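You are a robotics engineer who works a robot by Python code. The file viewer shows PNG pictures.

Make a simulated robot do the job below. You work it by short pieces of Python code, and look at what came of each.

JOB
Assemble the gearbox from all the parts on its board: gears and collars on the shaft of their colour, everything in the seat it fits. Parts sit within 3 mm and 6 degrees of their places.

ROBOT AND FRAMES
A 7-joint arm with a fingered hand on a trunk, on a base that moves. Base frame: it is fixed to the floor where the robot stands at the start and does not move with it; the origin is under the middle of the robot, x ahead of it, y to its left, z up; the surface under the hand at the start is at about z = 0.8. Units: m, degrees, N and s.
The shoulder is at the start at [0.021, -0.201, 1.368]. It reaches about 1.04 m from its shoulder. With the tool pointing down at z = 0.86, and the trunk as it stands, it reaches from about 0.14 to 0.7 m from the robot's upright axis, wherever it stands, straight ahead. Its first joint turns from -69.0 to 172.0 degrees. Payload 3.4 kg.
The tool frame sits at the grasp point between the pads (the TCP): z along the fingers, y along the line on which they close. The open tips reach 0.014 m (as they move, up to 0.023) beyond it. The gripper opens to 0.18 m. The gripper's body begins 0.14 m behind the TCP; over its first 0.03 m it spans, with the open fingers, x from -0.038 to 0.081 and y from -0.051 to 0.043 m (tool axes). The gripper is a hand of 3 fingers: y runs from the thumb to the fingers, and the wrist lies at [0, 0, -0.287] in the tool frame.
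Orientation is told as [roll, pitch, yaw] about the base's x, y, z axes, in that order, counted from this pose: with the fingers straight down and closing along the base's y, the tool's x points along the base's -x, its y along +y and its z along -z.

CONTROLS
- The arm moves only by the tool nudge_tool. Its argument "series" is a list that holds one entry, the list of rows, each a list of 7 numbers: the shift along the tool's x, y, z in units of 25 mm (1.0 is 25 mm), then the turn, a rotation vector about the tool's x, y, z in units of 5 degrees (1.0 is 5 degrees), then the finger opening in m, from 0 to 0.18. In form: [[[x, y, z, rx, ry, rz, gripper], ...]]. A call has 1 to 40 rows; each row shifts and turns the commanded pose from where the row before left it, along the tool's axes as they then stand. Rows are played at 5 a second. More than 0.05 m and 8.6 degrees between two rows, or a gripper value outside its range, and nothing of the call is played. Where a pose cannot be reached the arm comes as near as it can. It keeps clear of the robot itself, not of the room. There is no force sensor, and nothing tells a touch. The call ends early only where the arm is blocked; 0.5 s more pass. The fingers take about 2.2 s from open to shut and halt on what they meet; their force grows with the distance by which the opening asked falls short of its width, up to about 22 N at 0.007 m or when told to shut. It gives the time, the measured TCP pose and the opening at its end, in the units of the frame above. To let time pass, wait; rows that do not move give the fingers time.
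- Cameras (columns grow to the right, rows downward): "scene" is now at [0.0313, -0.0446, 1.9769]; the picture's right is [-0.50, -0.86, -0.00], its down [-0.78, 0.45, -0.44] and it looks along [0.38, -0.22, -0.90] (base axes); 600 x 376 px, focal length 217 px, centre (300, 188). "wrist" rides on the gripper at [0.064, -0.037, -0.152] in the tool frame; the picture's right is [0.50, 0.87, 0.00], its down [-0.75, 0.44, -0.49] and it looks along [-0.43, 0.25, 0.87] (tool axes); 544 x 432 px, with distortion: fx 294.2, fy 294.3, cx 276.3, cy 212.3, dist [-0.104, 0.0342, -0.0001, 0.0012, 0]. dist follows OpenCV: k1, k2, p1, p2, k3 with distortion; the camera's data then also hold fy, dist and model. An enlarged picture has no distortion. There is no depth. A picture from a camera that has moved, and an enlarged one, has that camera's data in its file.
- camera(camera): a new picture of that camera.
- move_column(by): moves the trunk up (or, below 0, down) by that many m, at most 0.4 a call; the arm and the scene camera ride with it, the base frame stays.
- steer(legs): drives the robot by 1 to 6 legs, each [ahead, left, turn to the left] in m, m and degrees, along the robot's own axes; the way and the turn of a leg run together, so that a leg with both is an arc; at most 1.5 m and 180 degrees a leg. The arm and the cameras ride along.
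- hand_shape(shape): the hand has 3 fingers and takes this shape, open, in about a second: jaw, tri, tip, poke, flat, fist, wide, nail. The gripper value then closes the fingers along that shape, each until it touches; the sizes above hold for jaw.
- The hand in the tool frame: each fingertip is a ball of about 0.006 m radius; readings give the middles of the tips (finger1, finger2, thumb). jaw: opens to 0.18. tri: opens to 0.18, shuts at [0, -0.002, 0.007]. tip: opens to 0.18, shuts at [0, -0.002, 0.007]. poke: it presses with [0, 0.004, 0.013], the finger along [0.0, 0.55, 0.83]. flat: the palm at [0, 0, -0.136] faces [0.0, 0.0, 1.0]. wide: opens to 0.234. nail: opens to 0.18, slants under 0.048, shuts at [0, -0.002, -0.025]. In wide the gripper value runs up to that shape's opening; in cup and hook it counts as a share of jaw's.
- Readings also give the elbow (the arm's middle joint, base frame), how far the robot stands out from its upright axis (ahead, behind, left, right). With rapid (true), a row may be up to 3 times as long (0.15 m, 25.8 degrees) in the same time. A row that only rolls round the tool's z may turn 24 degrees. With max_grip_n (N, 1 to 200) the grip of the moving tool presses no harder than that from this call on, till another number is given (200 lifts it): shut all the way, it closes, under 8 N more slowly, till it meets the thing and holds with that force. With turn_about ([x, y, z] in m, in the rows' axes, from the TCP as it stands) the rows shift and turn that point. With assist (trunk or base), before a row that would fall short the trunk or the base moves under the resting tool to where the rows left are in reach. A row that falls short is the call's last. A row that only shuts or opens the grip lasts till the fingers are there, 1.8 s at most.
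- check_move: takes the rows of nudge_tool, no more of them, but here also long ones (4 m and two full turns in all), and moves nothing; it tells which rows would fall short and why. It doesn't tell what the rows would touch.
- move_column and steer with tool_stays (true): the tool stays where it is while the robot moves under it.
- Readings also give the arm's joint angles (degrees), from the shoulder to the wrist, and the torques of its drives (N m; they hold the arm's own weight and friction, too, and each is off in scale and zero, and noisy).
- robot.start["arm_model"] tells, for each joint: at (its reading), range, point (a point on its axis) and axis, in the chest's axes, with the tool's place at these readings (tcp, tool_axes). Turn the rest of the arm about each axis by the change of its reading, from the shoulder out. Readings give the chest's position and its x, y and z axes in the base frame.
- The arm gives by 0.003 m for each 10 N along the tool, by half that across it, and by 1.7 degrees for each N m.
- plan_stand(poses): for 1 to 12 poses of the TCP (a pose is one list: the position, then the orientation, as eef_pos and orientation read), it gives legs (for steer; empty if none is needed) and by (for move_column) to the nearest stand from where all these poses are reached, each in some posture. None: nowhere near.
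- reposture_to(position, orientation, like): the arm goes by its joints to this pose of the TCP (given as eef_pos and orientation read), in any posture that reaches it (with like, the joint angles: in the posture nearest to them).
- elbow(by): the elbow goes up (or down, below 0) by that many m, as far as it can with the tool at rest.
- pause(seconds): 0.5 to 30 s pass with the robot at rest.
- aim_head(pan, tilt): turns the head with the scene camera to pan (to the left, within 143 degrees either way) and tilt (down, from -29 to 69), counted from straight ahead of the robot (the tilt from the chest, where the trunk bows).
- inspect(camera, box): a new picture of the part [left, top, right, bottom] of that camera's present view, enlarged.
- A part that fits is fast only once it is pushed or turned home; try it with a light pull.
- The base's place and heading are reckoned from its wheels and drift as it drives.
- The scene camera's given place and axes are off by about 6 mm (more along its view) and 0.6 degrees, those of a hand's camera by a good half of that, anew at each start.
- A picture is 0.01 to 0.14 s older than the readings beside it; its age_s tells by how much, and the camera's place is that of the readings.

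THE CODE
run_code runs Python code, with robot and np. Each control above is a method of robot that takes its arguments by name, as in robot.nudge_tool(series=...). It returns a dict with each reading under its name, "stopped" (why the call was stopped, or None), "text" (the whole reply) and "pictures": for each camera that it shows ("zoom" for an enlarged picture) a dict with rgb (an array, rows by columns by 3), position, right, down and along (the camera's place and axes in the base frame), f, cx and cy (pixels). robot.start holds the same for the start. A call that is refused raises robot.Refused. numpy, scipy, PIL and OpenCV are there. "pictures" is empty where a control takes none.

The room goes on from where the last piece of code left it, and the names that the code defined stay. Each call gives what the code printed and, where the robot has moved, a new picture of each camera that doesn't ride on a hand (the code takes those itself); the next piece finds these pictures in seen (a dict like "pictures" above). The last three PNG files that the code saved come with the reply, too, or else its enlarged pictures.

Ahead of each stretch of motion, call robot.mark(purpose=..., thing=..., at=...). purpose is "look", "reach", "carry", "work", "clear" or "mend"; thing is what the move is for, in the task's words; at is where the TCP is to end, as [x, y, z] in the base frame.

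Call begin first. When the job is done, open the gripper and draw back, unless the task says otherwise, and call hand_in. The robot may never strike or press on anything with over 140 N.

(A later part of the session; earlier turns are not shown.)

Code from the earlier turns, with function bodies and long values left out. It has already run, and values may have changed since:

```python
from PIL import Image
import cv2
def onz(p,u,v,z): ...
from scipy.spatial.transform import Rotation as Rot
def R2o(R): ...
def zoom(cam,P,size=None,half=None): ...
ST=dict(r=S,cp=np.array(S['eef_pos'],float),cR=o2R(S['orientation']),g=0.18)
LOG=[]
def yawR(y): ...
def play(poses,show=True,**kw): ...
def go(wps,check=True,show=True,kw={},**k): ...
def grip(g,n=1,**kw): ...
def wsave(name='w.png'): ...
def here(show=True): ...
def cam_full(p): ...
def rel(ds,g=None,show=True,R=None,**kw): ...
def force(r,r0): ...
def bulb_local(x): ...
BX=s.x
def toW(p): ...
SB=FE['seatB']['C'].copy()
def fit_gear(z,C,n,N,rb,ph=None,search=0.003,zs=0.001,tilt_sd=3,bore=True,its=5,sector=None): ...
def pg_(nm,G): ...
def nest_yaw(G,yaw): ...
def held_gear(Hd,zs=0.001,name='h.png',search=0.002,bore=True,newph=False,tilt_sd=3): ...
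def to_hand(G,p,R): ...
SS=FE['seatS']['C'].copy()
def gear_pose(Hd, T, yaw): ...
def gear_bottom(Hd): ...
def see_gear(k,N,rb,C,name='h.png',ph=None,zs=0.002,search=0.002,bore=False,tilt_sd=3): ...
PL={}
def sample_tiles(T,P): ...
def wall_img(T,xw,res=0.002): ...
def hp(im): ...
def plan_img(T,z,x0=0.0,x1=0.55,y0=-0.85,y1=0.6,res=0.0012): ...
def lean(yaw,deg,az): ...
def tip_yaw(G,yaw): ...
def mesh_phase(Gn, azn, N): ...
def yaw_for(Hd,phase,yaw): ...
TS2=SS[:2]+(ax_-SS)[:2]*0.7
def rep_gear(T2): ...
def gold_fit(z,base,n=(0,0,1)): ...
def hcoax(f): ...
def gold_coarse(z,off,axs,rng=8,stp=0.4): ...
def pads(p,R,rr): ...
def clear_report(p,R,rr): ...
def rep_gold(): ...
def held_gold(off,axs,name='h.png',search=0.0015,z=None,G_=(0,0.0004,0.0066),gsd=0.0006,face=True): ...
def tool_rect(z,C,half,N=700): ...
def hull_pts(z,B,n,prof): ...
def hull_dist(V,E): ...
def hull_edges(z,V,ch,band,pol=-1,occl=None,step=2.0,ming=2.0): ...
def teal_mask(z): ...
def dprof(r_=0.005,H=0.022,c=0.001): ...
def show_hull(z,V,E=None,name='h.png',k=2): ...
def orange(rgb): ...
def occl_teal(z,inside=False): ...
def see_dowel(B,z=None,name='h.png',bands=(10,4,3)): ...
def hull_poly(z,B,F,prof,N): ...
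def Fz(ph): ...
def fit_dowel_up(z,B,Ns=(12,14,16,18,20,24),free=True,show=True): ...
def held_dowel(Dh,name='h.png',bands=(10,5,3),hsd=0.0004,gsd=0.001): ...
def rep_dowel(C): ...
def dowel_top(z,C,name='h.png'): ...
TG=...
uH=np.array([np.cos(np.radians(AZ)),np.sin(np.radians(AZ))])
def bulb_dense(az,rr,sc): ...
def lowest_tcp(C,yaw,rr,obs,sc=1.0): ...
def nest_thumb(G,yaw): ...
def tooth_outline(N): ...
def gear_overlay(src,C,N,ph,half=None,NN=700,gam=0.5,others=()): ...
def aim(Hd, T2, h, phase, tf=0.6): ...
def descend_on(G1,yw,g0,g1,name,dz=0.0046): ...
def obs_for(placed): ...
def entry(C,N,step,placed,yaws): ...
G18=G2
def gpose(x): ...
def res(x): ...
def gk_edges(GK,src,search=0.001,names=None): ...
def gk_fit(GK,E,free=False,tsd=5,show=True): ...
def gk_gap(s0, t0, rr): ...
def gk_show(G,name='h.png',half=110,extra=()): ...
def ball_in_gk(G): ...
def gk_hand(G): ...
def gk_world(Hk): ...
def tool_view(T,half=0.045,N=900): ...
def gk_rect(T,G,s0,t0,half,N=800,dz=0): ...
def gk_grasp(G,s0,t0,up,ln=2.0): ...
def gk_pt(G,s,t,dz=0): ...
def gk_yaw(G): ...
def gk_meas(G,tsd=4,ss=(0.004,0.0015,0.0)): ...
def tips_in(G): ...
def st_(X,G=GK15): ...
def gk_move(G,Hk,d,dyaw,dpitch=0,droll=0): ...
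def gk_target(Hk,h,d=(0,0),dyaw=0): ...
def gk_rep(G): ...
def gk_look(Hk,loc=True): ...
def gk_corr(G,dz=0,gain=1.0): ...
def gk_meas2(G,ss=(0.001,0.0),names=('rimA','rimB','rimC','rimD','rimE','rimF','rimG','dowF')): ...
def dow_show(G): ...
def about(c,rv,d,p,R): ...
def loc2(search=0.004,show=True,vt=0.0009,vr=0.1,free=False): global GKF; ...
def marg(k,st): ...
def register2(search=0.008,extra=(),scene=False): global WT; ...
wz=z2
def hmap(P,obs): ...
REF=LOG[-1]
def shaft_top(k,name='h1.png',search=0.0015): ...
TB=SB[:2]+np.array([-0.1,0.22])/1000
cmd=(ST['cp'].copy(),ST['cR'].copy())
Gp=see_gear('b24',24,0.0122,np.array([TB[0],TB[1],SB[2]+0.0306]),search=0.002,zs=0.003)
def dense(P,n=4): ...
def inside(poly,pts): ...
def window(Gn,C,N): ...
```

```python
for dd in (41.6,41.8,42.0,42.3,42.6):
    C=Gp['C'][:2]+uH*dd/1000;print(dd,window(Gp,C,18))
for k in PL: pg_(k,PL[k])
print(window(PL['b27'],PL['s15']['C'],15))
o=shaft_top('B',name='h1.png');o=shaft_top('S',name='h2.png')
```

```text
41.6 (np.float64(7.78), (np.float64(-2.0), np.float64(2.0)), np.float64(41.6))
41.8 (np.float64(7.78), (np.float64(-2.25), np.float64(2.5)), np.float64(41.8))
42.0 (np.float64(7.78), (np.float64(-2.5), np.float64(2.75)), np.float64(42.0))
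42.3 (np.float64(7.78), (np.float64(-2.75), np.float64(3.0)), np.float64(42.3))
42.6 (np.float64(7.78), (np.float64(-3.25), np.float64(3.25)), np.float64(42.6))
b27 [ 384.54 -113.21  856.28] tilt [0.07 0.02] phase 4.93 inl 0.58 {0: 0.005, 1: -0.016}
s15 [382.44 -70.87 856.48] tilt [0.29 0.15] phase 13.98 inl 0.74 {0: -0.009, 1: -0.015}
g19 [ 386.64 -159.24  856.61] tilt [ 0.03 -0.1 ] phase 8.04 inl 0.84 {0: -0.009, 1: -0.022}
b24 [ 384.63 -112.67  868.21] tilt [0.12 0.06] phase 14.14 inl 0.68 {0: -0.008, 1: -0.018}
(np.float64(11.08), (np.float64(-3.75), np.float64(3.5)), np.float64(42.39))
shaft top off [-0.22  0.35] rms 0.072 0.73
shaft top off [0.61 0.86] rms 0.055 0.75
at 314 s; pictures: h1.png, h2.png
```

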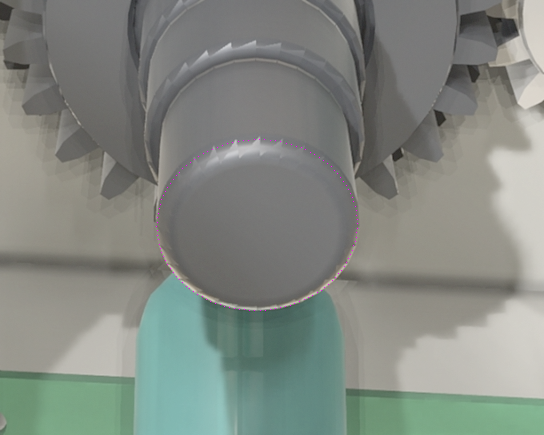

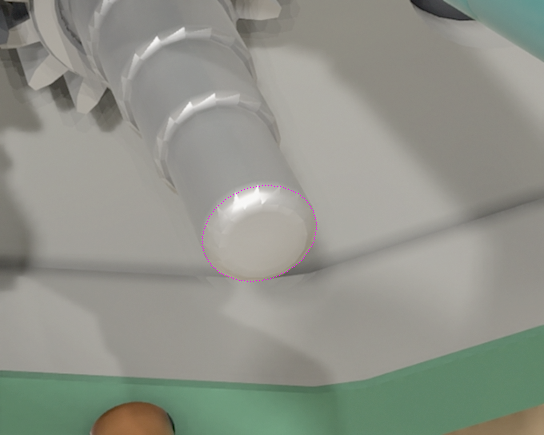

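```python
G1=dict(G18);G1['C']=np.array([0.6349,0.2972,0.8237]);yw=nest_yaw(G1,-48);print(yw)
pk=G1['C']+[0,0,0.0046];p0=ST['cp'].copy()
r=go([(p0+[0,0,0.04],None)],v=0.02,v0=0.006,v1=0.02,show=False) if False else None
robot.mark(purpose='reach',thing='silver 18T gear',at=[round(float(v),4) for v in pk])
r=go([(p0+[0,0,0.068],None,0.055),(pk+[-0.03,-0.05,0.085],yawR(yw+3),0.055),(pk+[0,0,0.03],yawR(yw),0.054)],v=0.045,v0=0.008,v1=0.008,blend=0.028)
def hover_fit(G1,name,search=0.005,zs=0.001):
    p,R=here();z=cam_full(zoom('wrist',G1['C'],size=(G1['N']+10)/1000));G=fit_gear(z,G1['C'],(0,0,1),G1['N'],G1['rb'],search=search,zs=zs,tilt_sd=1);pg_(name,G);Image.fromarray(G['im']).save('h.png');wsave('w.png');return G
G1b=hover_fit(G1,'s18')
```

```text
-43.85528409023106
t 317.5 pos [0.6356, 0.3001, 0.8586] ori [-0.2, 0.3, -44.1] w 0.0552 stopped None
  cmd-meas mm [-0.7 -2.9 -0.3] tips [[0.0291, 0.0173, 0.0071], [-0.0293, 0.0165, 0.0072], [0.0, -0.0343, 0.007]] q [95.7, -10.4, -88.0, 45.3, 87.8, -90.9, 10.2] elbow [0.3529, 0.0613, 1.1457] tq [29.04, 0.02, 6.49, 0.5, -0.54, 0.09, -0.06]
tcp [636.55 297.57 858.25] [ -0.22   0.27 -44.1 ]
s18 [635.09 297.74 823.57] tilt [0.22 0.06] phase 16.1 inl 0.96 {0: 0.016, 1: -0.018, 2: -0.022}
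at 317 s; pictures: scene, h.png, w.png
```

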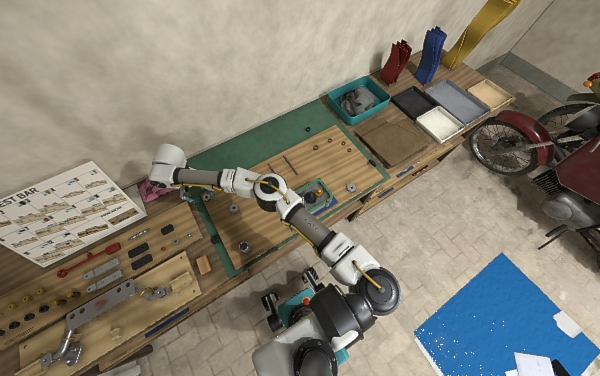

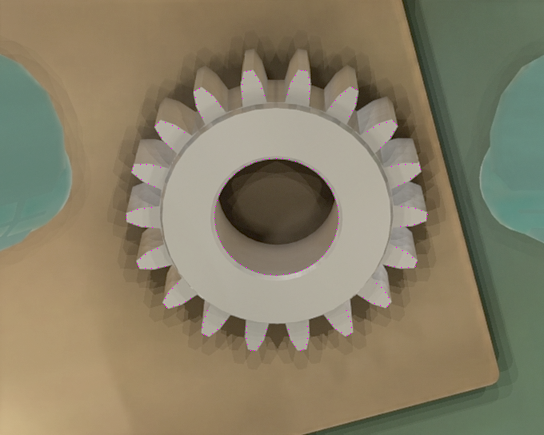

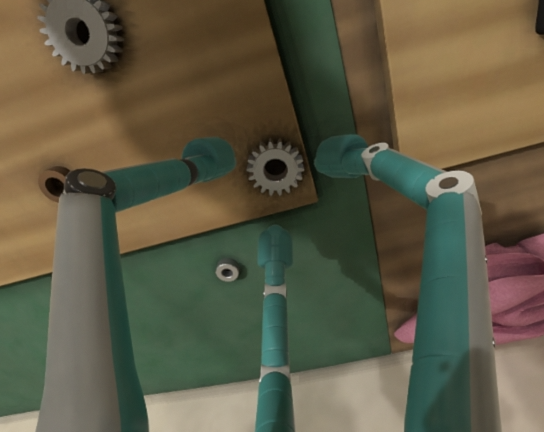

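```python
z=cam_full(zoom('wrist',[0.522,0.2075,0.8237],size=0.032));G21=fit_gear(z,[0.522,0.2075,0.8237],(0,0,1),21,0.00715,search=0.004,zs=0.0005,tilt_sd=1);pg_('s21',G21)
ZSC=cam_full(zoom('wrist',[0.725,0.23,0.803],size=0.02));Image.fromarray(ZSC['rgb']).save('a.png')
G2=descend_on(G1b,nest_yaw(G1b,yw),0.051,0.048,'s18',dz=0.0049)
```

```text
s21 [522.93 207.36 823.68] tilt [ 0.32 -0.07] phase 12.78 inl 0.76 {0: -0.004, 1: -0.012, 2: -0.017}
tcp [634.78 297.1  828.78] [  0.09   0.16 -43.67]
s18 [634.84 297.78 822.64] tilt [0.18 0.1 ] phase 16.22 inl 0.96 {0: 0.015, 1: -0.017, 2: -0.015}
gear in tool [0.41 0.53 6.14] yaw want -43.78 force [0.  0.  0.3]
at 319 s; pictures: scene, a.png, h.png
```

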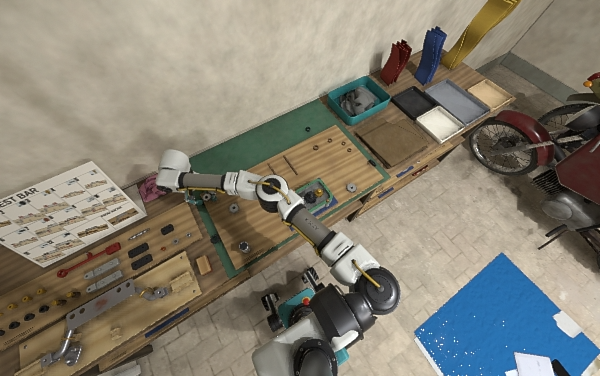

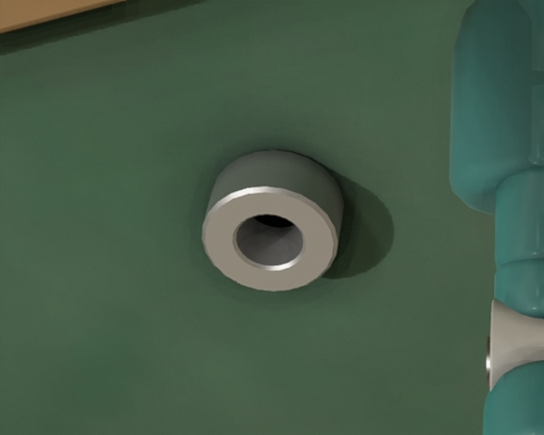

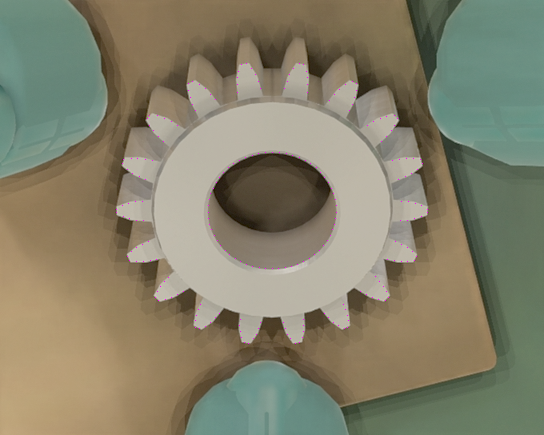

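```python
p1=ST['cp']+[0,0.0003,-0.0013]
r=play([(p1,ST['cR'],0.046),(p1,ST['cR'],0.0)],max_grip_n=11)
if r['width']>0.042: r=grip(0.0)
p,R=here();Hd=to_hand(G2,p,R);Hd=held_gear(Hd,search=0.003)
```

```text
t 320.3 pos [0.6323, 0.3011, 0.8296] ori [0.2, 0.1, -43.7] w 0.0339 stopped None
  cmd-meas mm [ 2.5 -3.7 -2.1] tips [[0.02, 0.0119, 0.0072], [-0.0191, 0.0125, 0.0075], [0.0002, -0.0218, 0.0066]] q [93.0, -9.4, -88.7, 47.4, 86.0, -88.7, 11.0] elbow [0.3499, 0.057, 1.1282] tq [29.28, 0.29, 6.62, 0.84, -0.48, 0.04, -0.01]
tcp [633.56 298.38 828.92] [  0.22   0.11 -43.8 ]
gear in hand [-0.35  1.18  4.67] axis [0.23 0.4 ] | world  [634.64 299.01 824.25] tilt [0.04 0.22] phase 16.15 inl 0.81 {0: -0.009, 1: 0.02, 2: 0.02}
at 320 s; pictures: scene, h.png
```

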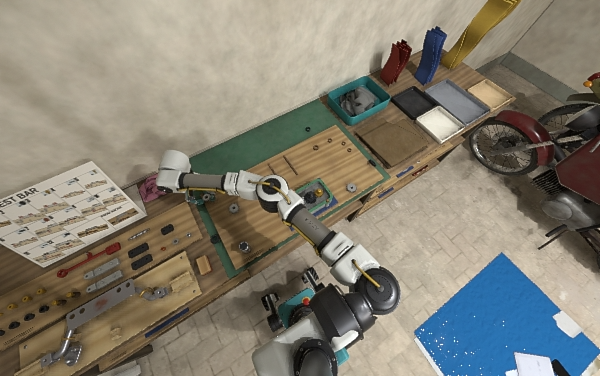

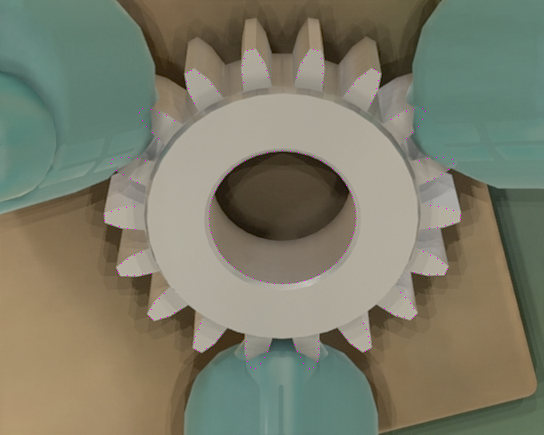

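```python
pT,RT=gear_pose(Hd,[TS2[0],TS2[1],0.918],-54.3)
robot.mark(purpose='carry',thing='silver 18T gear',at=[round(float(v),4) for v in pT-[0,0,0.053]])
p0=ST['cp'].copy()
r=go([(p0+[0,0,0.03],None),(p0+[-0.04,-0.06,0.11],yawR(-46)),(pT+[0.012,0.018,0.012],RT),(pT,RT)],v=0.04,v0=0.008,v1=0.006,blend=0.04)
p,R=loc2(search=0.004)
Hd=held_gear(Hd);rep_gear(TS2);wsave('w.png')
```

```text
t 324.0 pos [0.3812, -0.0687, 0.9355] ori [0.4, -0.1, -54.1] w 0.0334 stopped None
  cmd-meas mm [ 0.5 -2.9 -0.8] tips [[0.0181, 0.011, 0.0072], [-0.0185, 0.0105, 0.0076], [0.0002, -0.0218, 0.0066]] q [99.0, 63.5, -79.0, 135.6, 99.7, -98.4, 37.4] elbow [0.1802, -0.3703, 1.1663] tq [16.52, 0.48, 8.49, -0.74, -0.54, 0.0, -0.11]
loc {'At': 0.8, 'Ab': 0.7, 'Ct': 0.2, 'Cb': 0.2, 'Dt': 0.2, 'Db': 0.2, 'Et': 0.7, 'Eb': 0.2, 'Ft': 0.1, 'Fb': 0.1, 'seatD': 0.4} dv [ 1.2 -0.8  0.6] [-0.09 -0.    0.06] 
 tcp [382.11 -71.4  934.11] [  0.44  -0.1  -54.13] 
gear in hand [-0.32  0.74  4.41] axis [-0.05  1.05] | world  [382.93 -71.21 929.71] tilt [0.46 0.39] phase 5.73 inl 0.74 {0: 0.002, 1: -0.018, 2: 0.045}
bottom [-1.000e-02 -1.400e-01  8.007e+01]
at 324 s; pictures: scene, h.png, w.png
```

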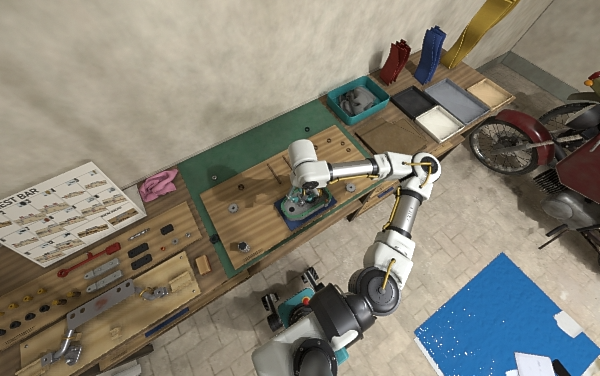

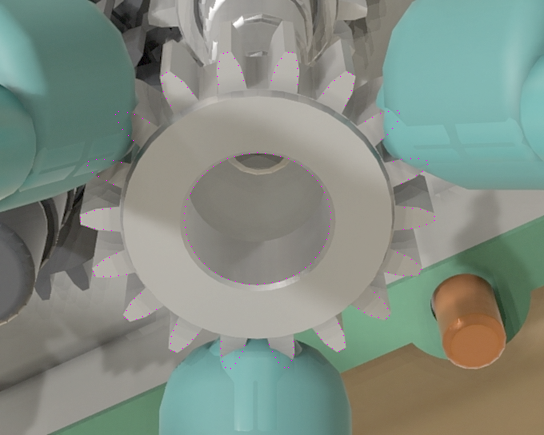

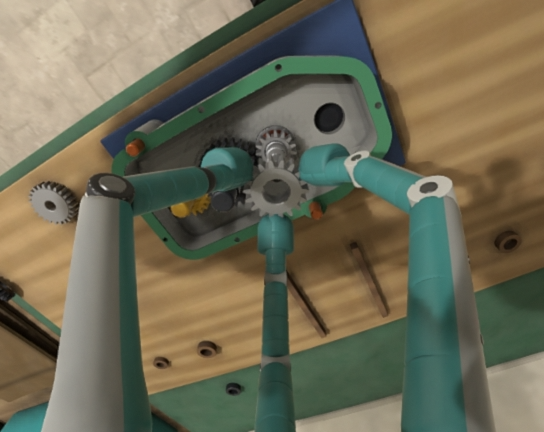

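```python
PHS=5.9;TS=TS2+np.array([0.1,0.3])/1000
a1=aim(Hd,TS,74,PHS);a2=aim(Hd,TS+[0,0.0003],45.5,PHS)
r=go([a1,a2],v=0.012,v0=0.005,v1=0.004,blend=0.002,show=False);REF=LOG[-1]
p,R=loc2(search=0.002);Hd=held_gear(Hd,bore=False);rep_gear(TS);o=shaft_top('S')
```

```text
loc {'At': 0.8, 'Ab': 0.5, 'Ct': 0.2, 'Cb': 0.3, 'Dt': 0.1, 'Db': 0.2, 'Et': 0.5, 'Eb': 0.3, 'Ft': 0.1, 'Fb': 0.2} dv [-0.  -1.9 -0.1] [-0.18  0.16  0.04] 
 tcp [381.08 -71.25 898.6 ] [  0.87   0.13 -54.14] 
gear in hand [-0.28  0.52  4.48] axis [-0.03  0.9 ] | world  [381.72 -71.13 894.13] tilt [ 0.13 -0.11] phase 5.96 inl 0.69 {0: -0.009, 1: -0.013}
bottom [-1.25 -0.25 44.49]
shaft top off [0.45 0.47] rms 0.087 0.64
at 326 s; pictures: scene, h.png, h1.png
```

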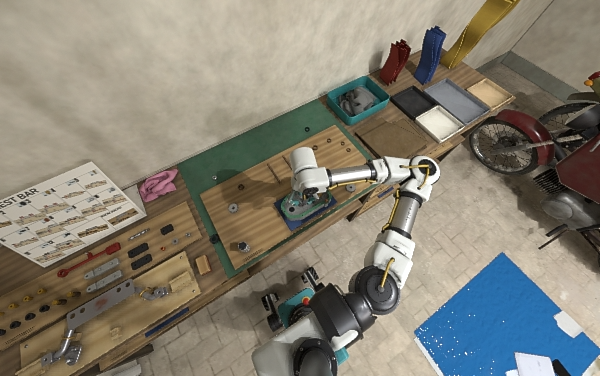

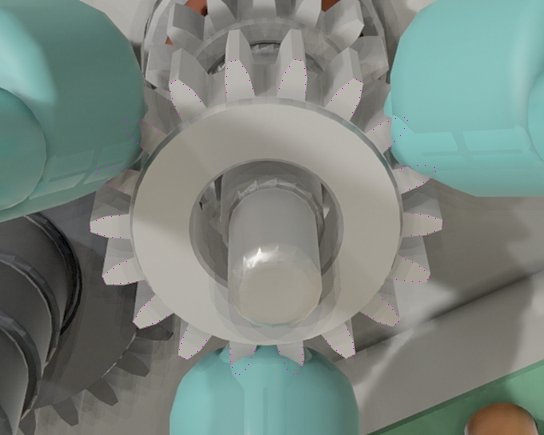

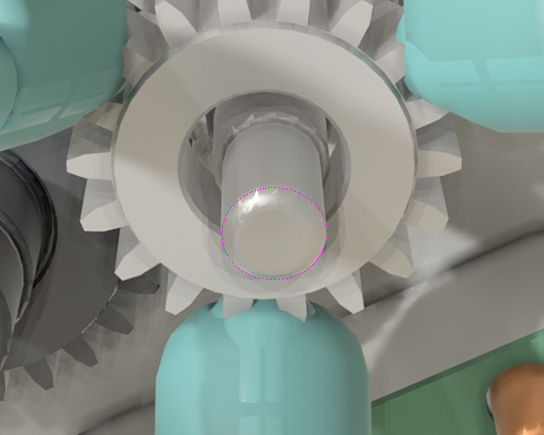

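```python
TS=np.array([0.38285,-0.07098])
a1=aim(Hd,TS,44,PHS);a2=aim(Hd,TS+[0.0002,0.0002],33,PHS)
r=go([a1,a2],v=0.006,v0=0.002,v1=0.003,blend=0.0005,show=False);print(force(LOG[-1],REF))
cmd=(ST['cp'].copy(),ST['cR'].copy())
p,R=loc2(search=0.002);Hd=held_gear(Hd,bore=False);rep_gear(TS);o=shaft_top('S')
Gp=see_gear('b24',24,0.0122,PL['b24']['C'],name='h2.png',ph=PL['b24']['ph'],search=0.001,zs=0.0003,tilt_sd=0.5);print(window(Gp,Gp['C'][:2]+(TS-Gp['C'][:2])/np.linalg.norm(TS-Gp['C'][:2])*0.0419,18))
```

```text
Traceback (most recent call last):
  File "code249", line 3, in <module>
    r=go([a1,a2],v=0.006,v0=0.002,v1=0.003,blend=0.0005,show=False);print(force(LOG[-1],REF))
                                                                          ~~~~~^^^^^^^^^^^^^
  File "code35", line 12, in force
    F=np.linalg.lstsq(-J.T/TS[:,None],d/TS,rcond=None)[0];return np.round(F,1)
                      ~~~~^~~~~~~~~~~
ValueError: operands could not be broadcast together with shapes (7,3) (2,1)
at 327 s; pictures: scene
```

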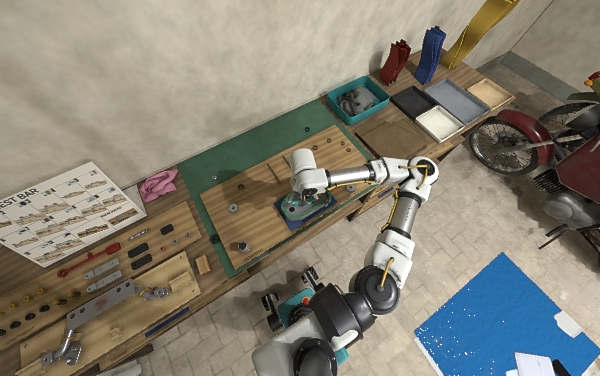

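```python
import linecache,re
TSV=TS.copy()
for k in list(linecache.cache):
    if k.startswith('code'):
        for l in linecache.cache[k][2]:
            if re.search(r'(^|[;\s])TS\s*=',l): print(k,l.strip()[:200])
```

```text
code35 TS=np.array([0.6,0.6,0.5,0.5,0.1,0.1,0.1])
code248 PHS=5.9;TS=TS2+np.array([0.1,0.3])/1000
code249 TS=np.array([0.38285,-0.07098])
at 327 s; pictures: none, as the robot has not moved
```

```python
TS=np.array([0.6,0.6,0.5,0.5,0.1,0.1,0.1]);print(force(LOG[-1],REF))
cmd=(ST['cp'].copy(),ST['cR'].copy())
p,R=loc2(search=0.002);Hd=held_gear(Hd,bore=False);rep_gear(TSV);o=shaft_top('S')
Gp=see_gear('b24',24,0.0122,PL['b24']['C'],name='h2.png',ph=PL['b24']['ph'],search=0.001,zs=0.0003,tilt_sd=0.5);print(window(Gp,Gp['C'][:2]+(TSV-Gp['C'][:2])/np.linalg.norm(TSV-Gp['C'][:2])*0.0419,18))
```

```text
[-1.4  0.2  2.3]
loc {'At': 0.7, 'Ab': 0.6, 'Ct': 0.2, 'Cb': 0.2, 'Dt': 0.1, 'Db': 0.2, 'Et': 0.5, 'Eb': 0.3, 'Ft': 0.1, 'Fb': 0.2} dv [-1.  -0.9  0.3] [-0.15  0.18  0.09] 
 tcp [383.7  -70.92 888.88] [  0.83   0.18 -54.13] 
gear in hand [-0.55 -0.17  4.33] axis [-0.37  0.37] | world  [383.93 -71.42 884.54] tilt [-0.05 -0.72] phase 5.13 inl 0.73 {0: -0.007, 1: -0.02}
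bottom [ 1.09 -0.29 34.91]
shaft top off [ 1.12 -0.11] rms 0.103 0.33
b24 [ 384.62 -112.69  868.17] tilt [ 0.06 -0.05] phase 14.17 inl 0.36 {0: 0.011, 1: -0.015}
   top - (axis, floor) [-1.000e-02 -3.000e-02  3.054e+01]
(np.float64(6.78), (np.float64(-2.5), np.float64(2.5)), np.float64(41.9))
at 327 s; pictures: h.png, h1.png, h2.png
```

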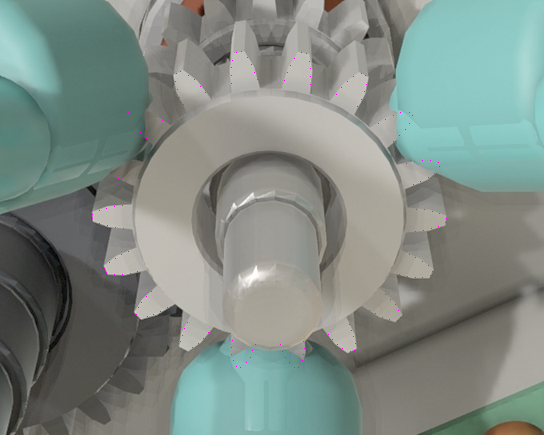

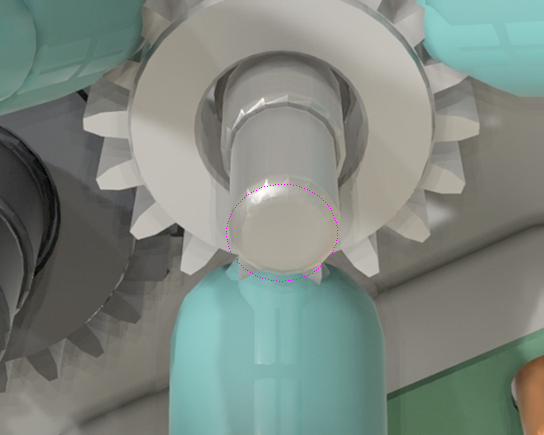

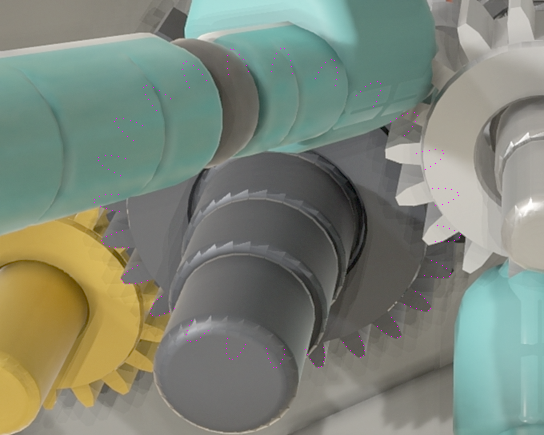

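```python
PHS=5.6
a1=aim(Hd,TSV,34.3,PHS);a2=aim(Hd,TSV,32.8,PHS)
print(np.round((a2[0]-cmd[0])*1000,2),np.round((a2[0]-p)*1000,2))
r=play([(*a,0.0) for a in(a1,a2)]);print(force(LOG[-1],REF))
cmd=(ST['cp'].copy(),ST['cR'].copy())
p,R=loc2(search=0.002);Hd=held_gear(Hd,bore=False);rep_gear(TSV)
```

```text
[ 0.2   0.39 -0.35] [-1.08  0.41 -2.11]
t 327.6 pos [0.3823, -0.0672, 0.8863] ori [0.4, -0.5, -53.6] w 0.0344 stopped None
  cmd-meas mm [ 0.3 -3.3  0.5] tips [[0.02, 0.0101, 0.0069], [-0.0192, 0.0106, 0.0076], [0.0, -0.0235, 0.0066]] q [93.4, 63.9, -81.9, 136.8, 92.0, -94.8, 36.9] elbow [0.1786, -0.3751, 1.147] tq [16.59, 0.75, 8.79, -0.23, -0.55, 0.16, -0.09]
[-1.1 -0.2  1.9]
loc {'At': 0.6, 'Ab': 0.6, 'Ct': 0.2, 'Cb': 0.3, 'Dt': 0.2, 'Db': 0.3, 'Et': 0.5, 'Eb': 0.2, 'Ft': 0.1, 'Fb': 0.2} dv [ 1.5 -0.1  0.3] [-0.08  0.11  0.1 ] 
 tcp [383.19 -70.06 886.12] [  0.54  -0.42 -53.64] 
gear in hand [-0.27 -0.24  4.43] axis [0.03 0.16] | world  [383.2  -70.42 881.69] tilt [-0.57  0.14] phase 6.55 inl 0.72 {0: -0.01, 1: -0.02}
bottom [ 0.47  0.53 32.05]
at 328 s; pictures: scene, h.png
```

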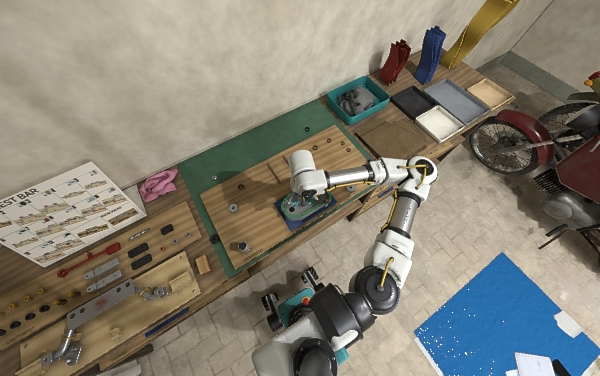

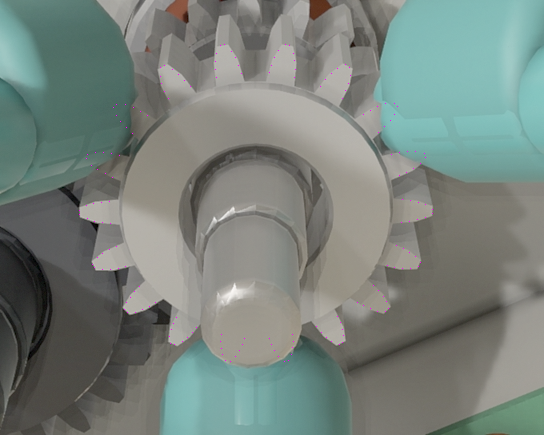

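```python
REF2=LOG[-1];PHS=5.7
a1=aim(Hd,TSV,31.2,PHS);a2=aim(Hd,TSV,29.8,PHS);a3=aim(Hd,TSV,28.3,PHS)
r=play([(*a,0.0) for a in(a1,a2,a3)]);print(force(LOG[-1],REF2))
cmd=(ST['cp'].copy(),ST['cR'].copy())
p,R=loc2(search=0.002);Hd=held_gear(Hd,bore=False);d=rep_gear(TSV)
```

```text
t 328.6 pos [0.3824, -0.0675, 0.8824] ori [0.2, 0.1, -54.6] w 0.0343 stopped None
  cmd-meas mm [ 0.4 -3.1 -0. ] tips [[0.0196, 0.0108, 0.0055], [-0.0192, 0.0106, 0.0076], [0.0, -0.0235, 0.0066]] q [94.2, 64.1, -83.6, 136.4, 92.1, -93.7, 37.5] elbow [0.1783, -0.3714, 1.1469] tq [16.21, 1.16, 8.7, -0.01, -0.54, 0.09, -0.1]
[0.1 0.3 0.4]
loc {'At': 0.8, 'Ab': 0.6, 'Ct': 0.2, 'Cb': 0.4, 'Dt': 0.2, 'Db': 0.3, 'Et': 0.5, 'Eb': 0.3, 'Ft': 0.1, 'Fb': 0.2} dv [-0.7 -2.   0.2] [-0.09  0.17  0.08] 
 tcp [382.67 -70.62 882.25] [  0.38   0.09 -54.62] 
gear in hand [-0.24 -0.3   4.33] axis [0.25 0.07] | world  [382.59 -70.97 877.92] tilt [-0.34 -0.05] phase 5.42 inl 0.69 {0: -0.008, 1: -0.019}
bottom [-1.900e-01  2.000e-02  2.828e+01]
at 329 s; pictures: scene, h.png
```

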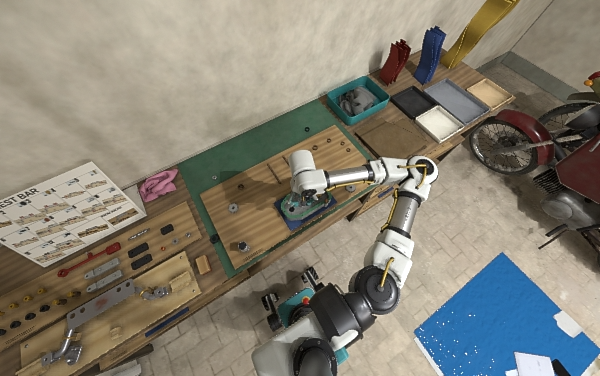

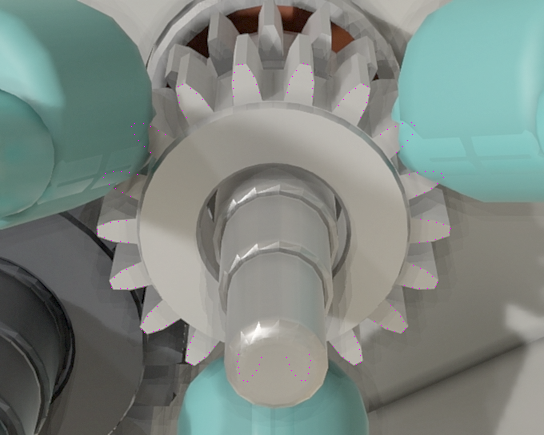

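```python
a1=aim(Hd,TSV,27.4,4.9);a2=aim(Hd,TSV,26.3,4.0)
r=play([(*a,0.0) for a in(a1,a2)],show=False);print(force(LOG[-1],REF2))
cmd=(ST['cp'].copy(),ST['cR'].copy())
p,R=loc2(search=0.002);Hd=held_gear(Hd,bore=False);d=rep_gear(TSV)
ST['cp'],ST['cR']=cmd
if d[2]<27.6:
    robot.mark(purpose='clear',thing='silver 18T gear',at=[0.383,-0.071,0.94])
    r=grip(0.043,show=False)
    p,R=loc2(search=0.002)
    Gp=see_gear('s18',18,0.00815,np.array([TSV[0],TSV[1],SB[2]+0.0308]),search=0.002,zs=0.003,name='h2.png')
    ST['cp'],ST['cR']=cmd
```

```text
[-0.1  0.1 -0.3]
loc {'At': 0.7, 'Ab': 0.5, 'Ct': 0.2, 'Cb': 0.2, 'Dt': 0.2, 'Db': 0.3, 'Et': 0.5, 'Eb': 0.3, 'Ft': 0.1, 'Fb': 0.2} dv [-1.2 -0.   0.5] [-0.14  0.07  0.08] 
 tcp [383.18 -70.65 879.73] [  0.31   0.18 -55.63] 
gear in hand [-0.25 -0.41  4.32] axis [0.18 0.12] | world  [383.   -71.06 875.42] tilt [-0.16 -0.11] phase 4.37 inl 0.67 {0: -0.007, 1: -0.017}
bottom [ 0.18 -0.06 25.78]
loc {'At': 0.8, 'Ab': 0.5, 'Ct': 0.2, 'Cb': 0.3, 'Dt': 0.1, 'Db': 0.3, 'Et': 0.6, 'Eb': 0.3, 'Ft': 0.2, 'Fb': 0.3, 'Gt': 0.1, 'Gb': 0.2} dv [-1.1  0.   0.6] [-0.15  0.06  0.09] 
 tcp [383.36 -70.45 879.86] [  0.32   0.17 -55.62] 
s18 [382.87 -70.78 868.59] tilt [0.13 0.07] phase 5.18 inl 0.82 {0: -0.006, 1: -0.015}
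   top - (axis, floor) [2.000e-02 2.000e-01 3.096e+01]
at 331 s; pictures: scene, h.png, h2.png
```

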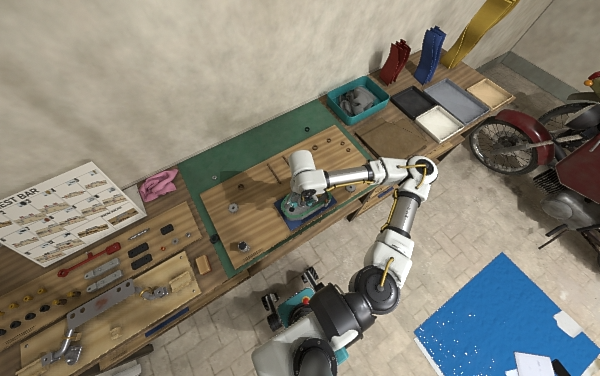

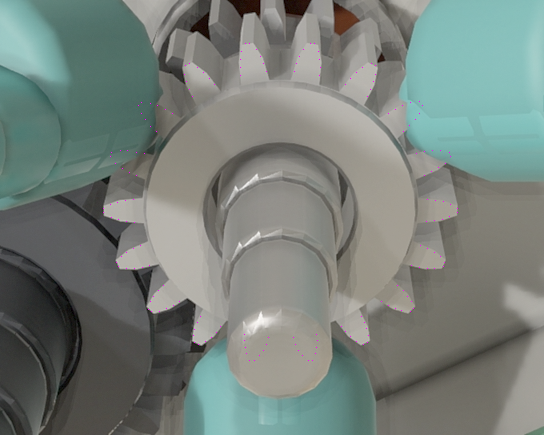

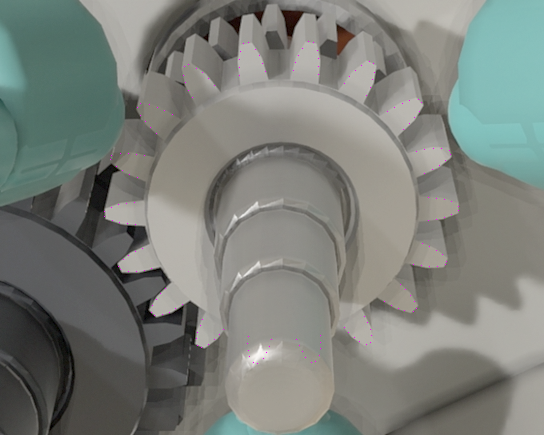

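```python
PL['s18']=Gp
zs_=cam_full(zoom('scene',[0.403,-0.503,0.815],half=25))
# rough centre by two rays
uvw=(800-544,246)
Image.fromarray(cv2.resize((255*(zs_['rgb']/255.)**.6).astype(np.uint8),None,fx=2,fy=2,interpolation=cv2.INTER_CUBIC)).save('b.png')
best=[]
for tl in (22,27,32,37):
  for h in (0.816,0.819,0.822):
    n=np.array([0.03,-np.sin(np.radians(tl)),np.cos(np.radians(tl))]);C=onz(wz,*uvw,h)
    G=fit_gear(wz,C,n,21,0.0112,search=0.003,zs=0.004,tilt_sd=6,its=5);best.append((G['inl'],G));pg_((tl,h),G)
G=max(best,key=lambda b:b[0])[1];Image.fromarray(G['im']).save('h.png');B21=G
```

```text
(22, 0.816) [ 409.26 -498.98  817.91] tilt [  1.59 -21.17] phase 2.85 inl 0.4 {0: 0.006, 1: -0.012, 2: 0.003}
(22, 0.819) [ 409.34 -498.99  817.81] tilt [  1.62 -21.02] phase 2.74 inl 0.37 {0: -0.001, 1: -0.027, 2: 0.023}
(22, 0.822) [ 403.15 -497.41  826.3 ] tilt [  1.77 -21.12] phase 0.24 inl 0.32 {0: -0.007, 1: -0.002, 2: 0.052}
(27, 0.816) [ 407.44 -498.92  819.44] tilt [  2.32 -26.2 ] phase 4.9 inl 0.32 {0: 0.0, 1: 0.003, 2: 0.01}
(27, 0.819) [ 404.   -498.6   823.86] tilt [  3.25 -27.62] phase 5.0 inl 0.36 {0: 0.005, 1: 0.004, 2: 0.03}
(27, 0.822) [ 403.66 -497.81  825.83] tilt [  2.53 -26.07] phase 1.62 inl 0.35 {0: -0.0, 1: -0.003, 2: -0.007}
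(32, 0.816) [ 407.99 -498.93  817.95] tilt [  0.28 -30.7 ] phase 3.75 inl 0.29 {0: -0.006, 1: -0.008, 2: 0.012}
(32, 0.819) [ 403.73 -498.42  823.81] tilt [  0.89 -30.44] phase 3.74 inl 0.3 {0: 0.005, 1: -0.008, 2: -0.001}
(32, 0.822) [ 403.29 -498.12  824.09] tilt [  2.21 -30.27] phase 4.3 inl 0.29 {0: 0.013, 1: -0.02, 2: 0.03}
(37, 0.816) [ 405.62 -498.78  820.8 ] tilt [  1.54 -35.69] phase 4.07 inl 0.28 {0: 0.008, 1: 0.006, 2: -0.08}
(37, 0.819) [ 405.29 -498.58  821.13] tilt [  1.46 -34.96] phase 3.95 inl 0.28 {0: 0.003, 1: -0.009, 2: 0.039}
(37, 0.822) [ 405.32 -498.59  821.15] tilt [  1.96 -35.17] phase 4.35 inl 0.3 {0: 0.012, 1: -0.025, 2: 0.059}
at 331 s; pictures: b.png, h.png
```

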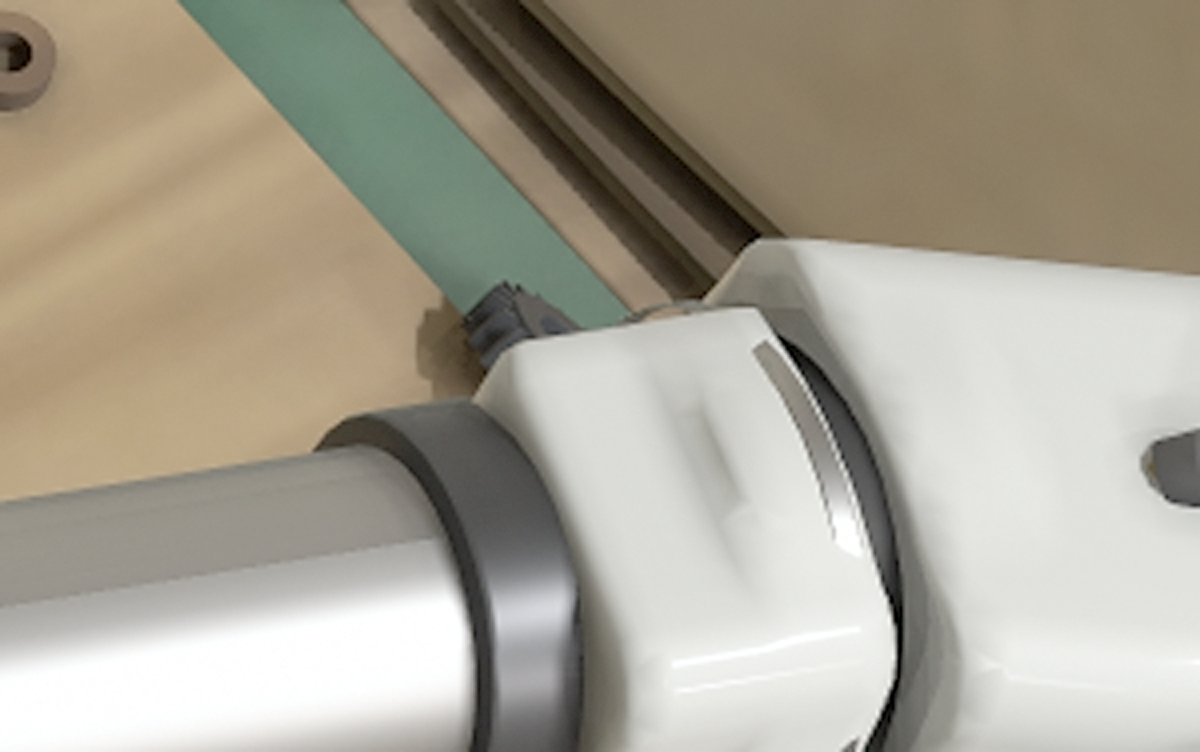

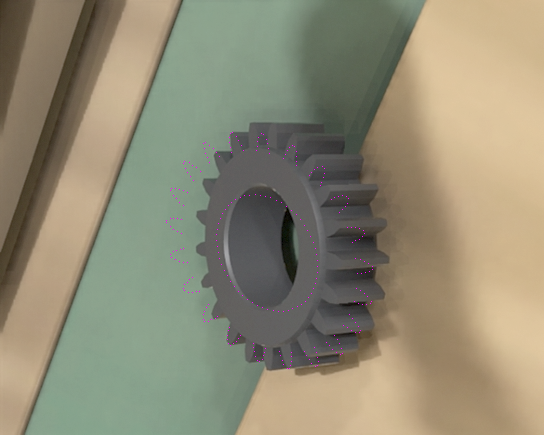

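```python
best=[]
for tl in (38,42,46,50):
  for ax in (0.0,0.08):
    n=np.array([ax,-np.sin(np.radians(tl)),np.cos(np.radians(tl))]);n/=np.linalg.norm(n);C=onz(wz,262,246,0.8215)
    G=fit_gear(wz,C,n,21,0.0112,search=0.002,zs=0.004,tilt_sd=6,its=6);best.append((G['inl'],G));pg_((tl,ax),G)
G=max(best,key=lambda b:b[0])[1]
for k in range(3): G=fit_gear(wz,G['C'],G['n'],21,0.0112,search=0.001,zs=0.004,tilt_sd=6,its=6);pg_('it',G)
Image.fromarray(cv2.resize(G['im'],None,fx=2,fy=2,interpolation=cv2.INTER_NEAREST)).save('h.png');B21=G;print(np.degrees(np.arccos(G['n'][2])))
```

```text
(38, 0.0) [ 405.43 -498.77  821.05] tilt [  0.87 -35.71] phase 3.56 inl 0.32 {0: 0.001, 1: -0.0, 2: -0.06}
(38, 0.08) [ 405.63 -498.22  822.92] tilt [  5.13 -35.43] phase 3.39 inl 0.26 {0: 0.008, 1: -0.001, 2: -0.052}
(42, 0.0) [ 406.32 -499.84  820.63] tilt [  1.83 -38.67] phase 4.34 inl 0.68 {0: -0.004, 1: -0.018, 2: 0.104}
(42, 0.08) [ 405.62 -499.28  823.61] tilt [  3.96 -38.4 ] phase 3.36 inl 0.31 {0: 0.003, 1: 0.007, 2: 0.002}
(46, 0.0) [ 401.57 -500.41  825.88] tilt [  2.03 -40.46] phase 7.13 inl 0.3 {0: 0.0, 1: 0.007, 2: -0.043}
(46, 0.08) [ 403.9  -500.71  824.95] tilt [  4.41 -41.23] phase 6.52 inl 0.37 {0: -0.0, 1: -0.042, 2: 0.035}
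(50, 0.0) [ 405.25 -498.68  820.99] tilt [ -1.04 -43.77] phase 2.12 inl 0.36 {0: 0.001, 1: 0.012, 2: -0.023}
(50, 0.08) [ 406.72 -500.16  820.2 ] tilt [  4.82 -43.18] phase 6.92 inl 0.36 {0: 0.004, 1: 0.017, 2: -0.042}
it [ 406.31 -499.84  820.64] tilt [  1.83 -38.68] phase 4.35 inl 0.67 {0: -0.003, 1: -0.023, 2: 0.099}
it [ 406.39 -499.85  820.52] tilt [  1.85 -38.67] phase 4.36 inl 0.68 {0: -0.002, 1: -0.016, 2: 0.101}
it [ 406.33 -499.84  820.62] tilt [  1.82 -38.68] phase 4.35 inl 0.67 {0: -0.001, 1: -0.02, 2: 0.099}
42.514645971271186
at 331 s; pictures: h.png
```

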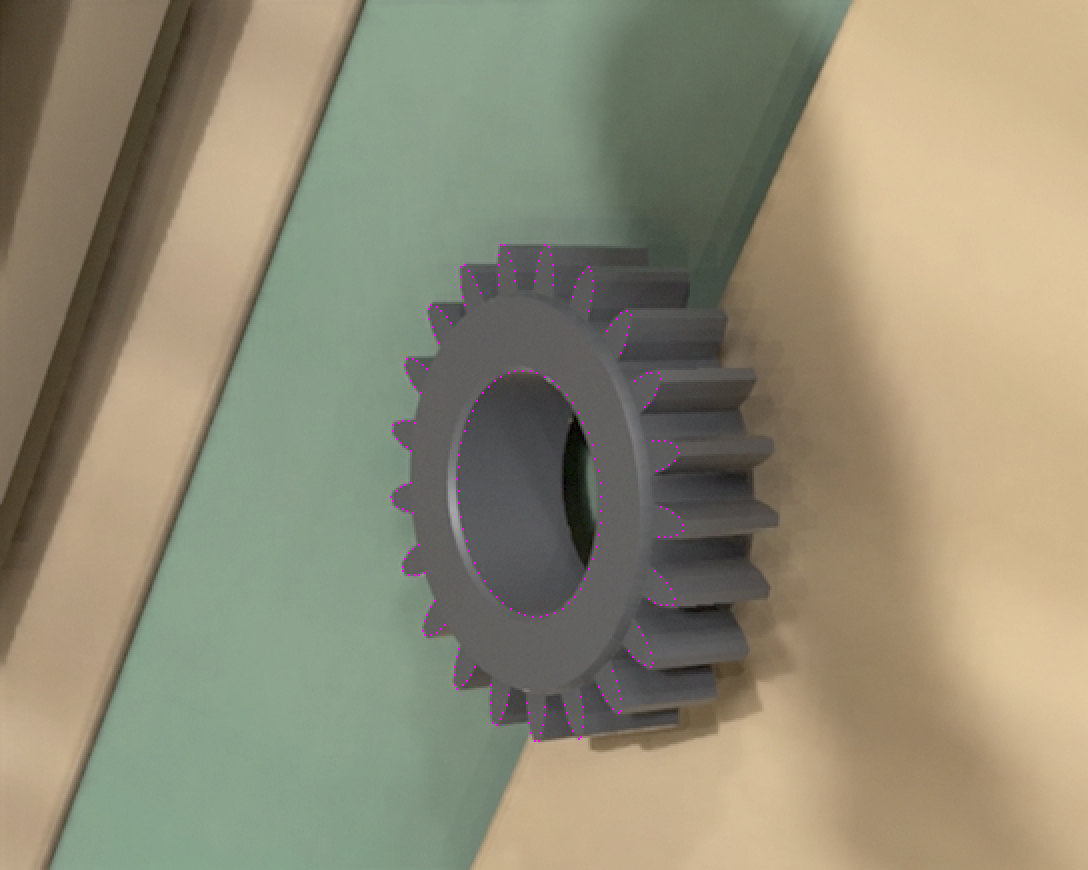

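```python
def tilt_grasp(G,az_rel=0,frac=1.0,dz=0.0046,k=0):
    n=G['n'];c=np.cross([0,0,1.],n);ang=np.arccos(n[2]);ax=c/np.linalg.norm(c);Q=Rot.from_rotvec(ax*ang).as_matrix()
    F0=Q.T@G['F'];ph=np.arctan2(F0[1,0],F0[0,0]);up=np.degrees(np.arctan2(-n[1],-n[0]))
    yw=nest_yaw(dict(N=G['N'],ph=ph),up-150+az_rel)+k*360/G['N'];Qh=Rot.from_rotvec(ax*ang*frac).as_matrix()
    return G['C']+n*(dz-0.007)+Qh@[0,0,0.007],Qh@yawR(yw),yw,up-150
for frac in (1,0.85,0.7):
  for k in (0,):
    pk,Rk,yw,y0=tilt_grasp(B21,frac=frac,k=k);o=[]
    for sc in (0.72,1):
      for dr in (0,2.5,4.5):
        o.append([round(((bulb_dense(az,21+3.8+dr,sc)@Rk.T+pk)[:,2].min()-0.7973)*1000,1) for az in (30,-90,150)])
    print(frac,round(yw,1),round(y0,1),np.round(pk*1000,1),np.round(R2o(Rk),1),np.array(o).tolist())
pk,Rk,yw,y0=tilt_grasp(B21)
TG['b21t']=[(pk,Rk),(pk+B21['n']*0.035,Rk)]
TG['seatS']=[([0.3825,-0.071,0.885],yawR(-57)),([0.3825,-0.071,0.945],yawR(-57))]
for st in [(-0.075,0.155),(-0.075,0.1),(-0.075,0.07),(-0.075,0.04),(-0.09,0.04),(-0.09,0.0),(-0.1,0.0),(-0.06,0.08)]:
    st=(*st,0,-0.21);print(st,{k:marg(k,st) for k in ['b21t','seatB','seatS','s21','b18','s24','drum','seatD']})
```

```text
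1 -50.8 -57.3 [ 406.5 -502.9  824. ] [ 28.6  32.9 -42.2] [[33.4, -2.8, 1.7], [35.1, -3.8, 1.0], [36.4, -4.6, 0.5], [32.1, -4.9, -0.4], [33.8, -5.9, -1.1], [35.1, -6.7, -1.6]]
0.85 -50.8 -57.3 [ 406.4 -502.3  824.5] [ 23.5  28.3 -44.8] [[31.1, -0.8, 3.0], [32.6, -1.7, 2.4], [33.8, -2.4, 2.0], [29.7, -3.3, 0.7], [31.2, -4.2, 0.1], [32.3, -4.9, -0.4]]
0.7 -50.8 -57.3 [ 406.4 -501.7  824.9] [ 18.8  23.5 -46.8] [[28.8, 1.2, 4.6], [30.0, 0.5, 4.1], [31.0, -0.1, 3.7], [26.9, -1.4, 1.9], [28.1, -2.2, 1.4], [29.1, -2.8, 1.0]]
(-0.075, 0.155, 0, -0.21) {'b21t': -1, 'seatB': 8, 'seatS': 8, 's21': 20, 'b18': 20, 's24': 17, 'drum': 14, 'seatD': 5}
(-0.075, 0.1, 0, -0.21) {'b21t': -1, 'seatB': 8, 'seatS': 8, 's21': 20, 'b18': 17, 's24': 11, 'drum': 20, 'seatD': 8}
(-0.075, 0.07, 0, -0.21) {'b21t': 11, 'seatB': 8, 'seatS': 8, 's21': 20, 'b18': 11, 's24': 8, 'drum': 20, 'seatD': 8}
(-0.075, 0.04, 0, -0.21) {'b21t': 17, 'seatB': 8, 'seatS': 8, 's21': 20, 'b18': 5, 's24': 5, 'drum': 20, 'seatD': 11}
(-0.09, 0.04, 0, -0.21) {'b21t': 17, 'seatB': 11, 'seatS': 11, 's21': 20, 'b18': 5, 's24': 8, 'drum': 20, 'seatD': 14}
(-0.09, 0.0, 0, -0.21) {'b21t': 20, 'seatB': 11, 'seatS': 14, 's21': 14, 'b18': -1, 's24': 5, 'drum': 17, 'seatD': 17}
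(-0.1, 0.0, 0, -0.21) {'b21t': 20, 'seatB': 14, 'seatS': 14, 's21': 14, 'b18': -1, 's24': 8, 'drum': 17, 'seatD': 17}
(-0.06, 0.08, 0, -0.21) {'b21t': 11, 'seatB': 5, 'seatS': 5, 's21': 20, 'b18': 14, 's24': 8, 'drum': 20, 'seatD': 5}
at 331 s; pictures: none, as the robot has not moved
```

```python
for nm,(u,v,h) in dict(mat1=(182,0,.7973),mat2=(25,434,.7973),edge1=(426,0,.8115),edge2=(236,434,.8115),stack1=(128,0,.795),stack2=(0,330,.795)).items(): print(nm,np.round(onz(wz,u,v,h)*1000,1))
print('bulb',np.round(bulb_local(BX).min(0),1),np.round(bulb_local(BX).max(0),1))
def balls(p,R,rr): return np.array([p+R@np.array([rr*np.cos(a),rr*np.sin(a),7])*0.001 for a in np.radians([30,150,-90])])
def tg2(G,tilt,yw,dlow=2.0,roll=0):
    n=G['n'];c=np.cross([0,0,1.],n);ax=c/np.linalg.norm(c);sl=np.cross(n,ax)
    R=Rot.from_rotvec(sl*np.radians(roll)).as_matrix()@Rot.from_rotvec(ax*np.radians(tilt)).as_matrix()@yawR(yw)
    p=G['C']-R@[0,0,0.007];rr=G['N']+6.3
    # centre the ball triangle on the gear axis, lowest two balls dlow under the top face
    B=balls(p,R,rr);dep=-(B-G['C'])@n*1000;p=p-n*(dlow-np.sort(dep)[0])/1000
    return p,R,np.round(-(balls(p,R,rr)-G['C'])@n*1000,1)
for tilt in (42.5,38,35,32):
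  for yw in (-51,-54,-57):
    p_,R_,dep=tg2(B21,tilt,yw);TG['b21t']=[(p_,R_),(p_+B21['n']*0.03,R_)]
    print(tilt,yw,dep,[[round(((bulb_dense(az,21+3.8+dr,0.72)@R_.T+p_)[:,2].min()-0.7973)*1000,1) for az in (150,-90)] for dr in (0,2.5)],[marg('b21t',(-0.075,y,0,-0.21)) for y in (0.155,0.12,0.09)] if yw==-54 else '')
```

```text
mat1 [ 381.6 -533.2  797.3]
mat2 [ 491.  -527.6  797.3]
edge1 [ 351.3 -494.5  811.5]
edge2 [ 455.4 -489.2  811.5]
stack1 [ 388.1 -542.1  795. ]
stack2 [ 470.5 -540.4  795. ]
bulb [ -4.6 -11.4 -16.5] [25.3 11.4 12.8]
42.5 -51 [2. 2. 2.] [[np.float64(1.9), np.float64(-2.5)], [np.float64(1.2), np.float64(-3.5)]] 
42.5 -54 [2. 2. 2.] [[np.float64(0.8), np.float64(-1.5)], [np.float64(0.0), np.float64(-2.4)]] [-1, -1, -1]
42.5 -57 [2. 2. 2.] [[np.float64(-0.2), np.float64(-0.5)], [np.float64(-1.1), np.float64(-1.3)]] 
38 -51 [5.4 2.4 2. ] [[np.float64(1.9), np.float64(-2.0)], [np.float64(1.3), np.float64(-2.9)]] 
38 -54 [5.3 2.2 2. ] [[np.float64(1.0), np.float64(-1.1)], [np.float64(0.3), np.float64(-1.9)]] [-1, -1, 14]
38 -57 [5.2 2.  2. ] [[np.float64(0.1), np.float64(-0.1)], [np.float64(-0.7), np.float64(-0.9)]] 
35 -51 [7.7 2.7 2. ] [[np.float64(2.0), np.float64(-1.7)], [np.float64(1.4), np.float64(-2.5)]] 
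35 -54 [7.5 2.4 2. ] [[np.float64(1.2), np.float64(-0.8)], [np.float64(0.5), np.float64(-1.6)]] [-1, -1, 20]
35 -57 [7.4 2.  2. ] [[np.float64(0.4), np.float64(0.2)], [np.float64(-0.3), np.float64(-0.5)]] 
32 -51 [9.9 2.9 2. ] [[np.float64(2.1), np.float64(-1.3)], [np.float64(1.5), np.float64(-2.1)]] 
32 -54 [9.7 2.5 2. ] [[np.float64(1.4), np.float64(-0.4)], [np.float64(0.8), np.float64(-1.1)]] [-1, 17, 20]
32 -57 [9.5 2.  2. ] [[np.float64(0.7), np.float64(0.5)], [np.float64(0.0), np.float64(-0.1)]]
at 331 s; pictures: none, as the robot has not moved
```

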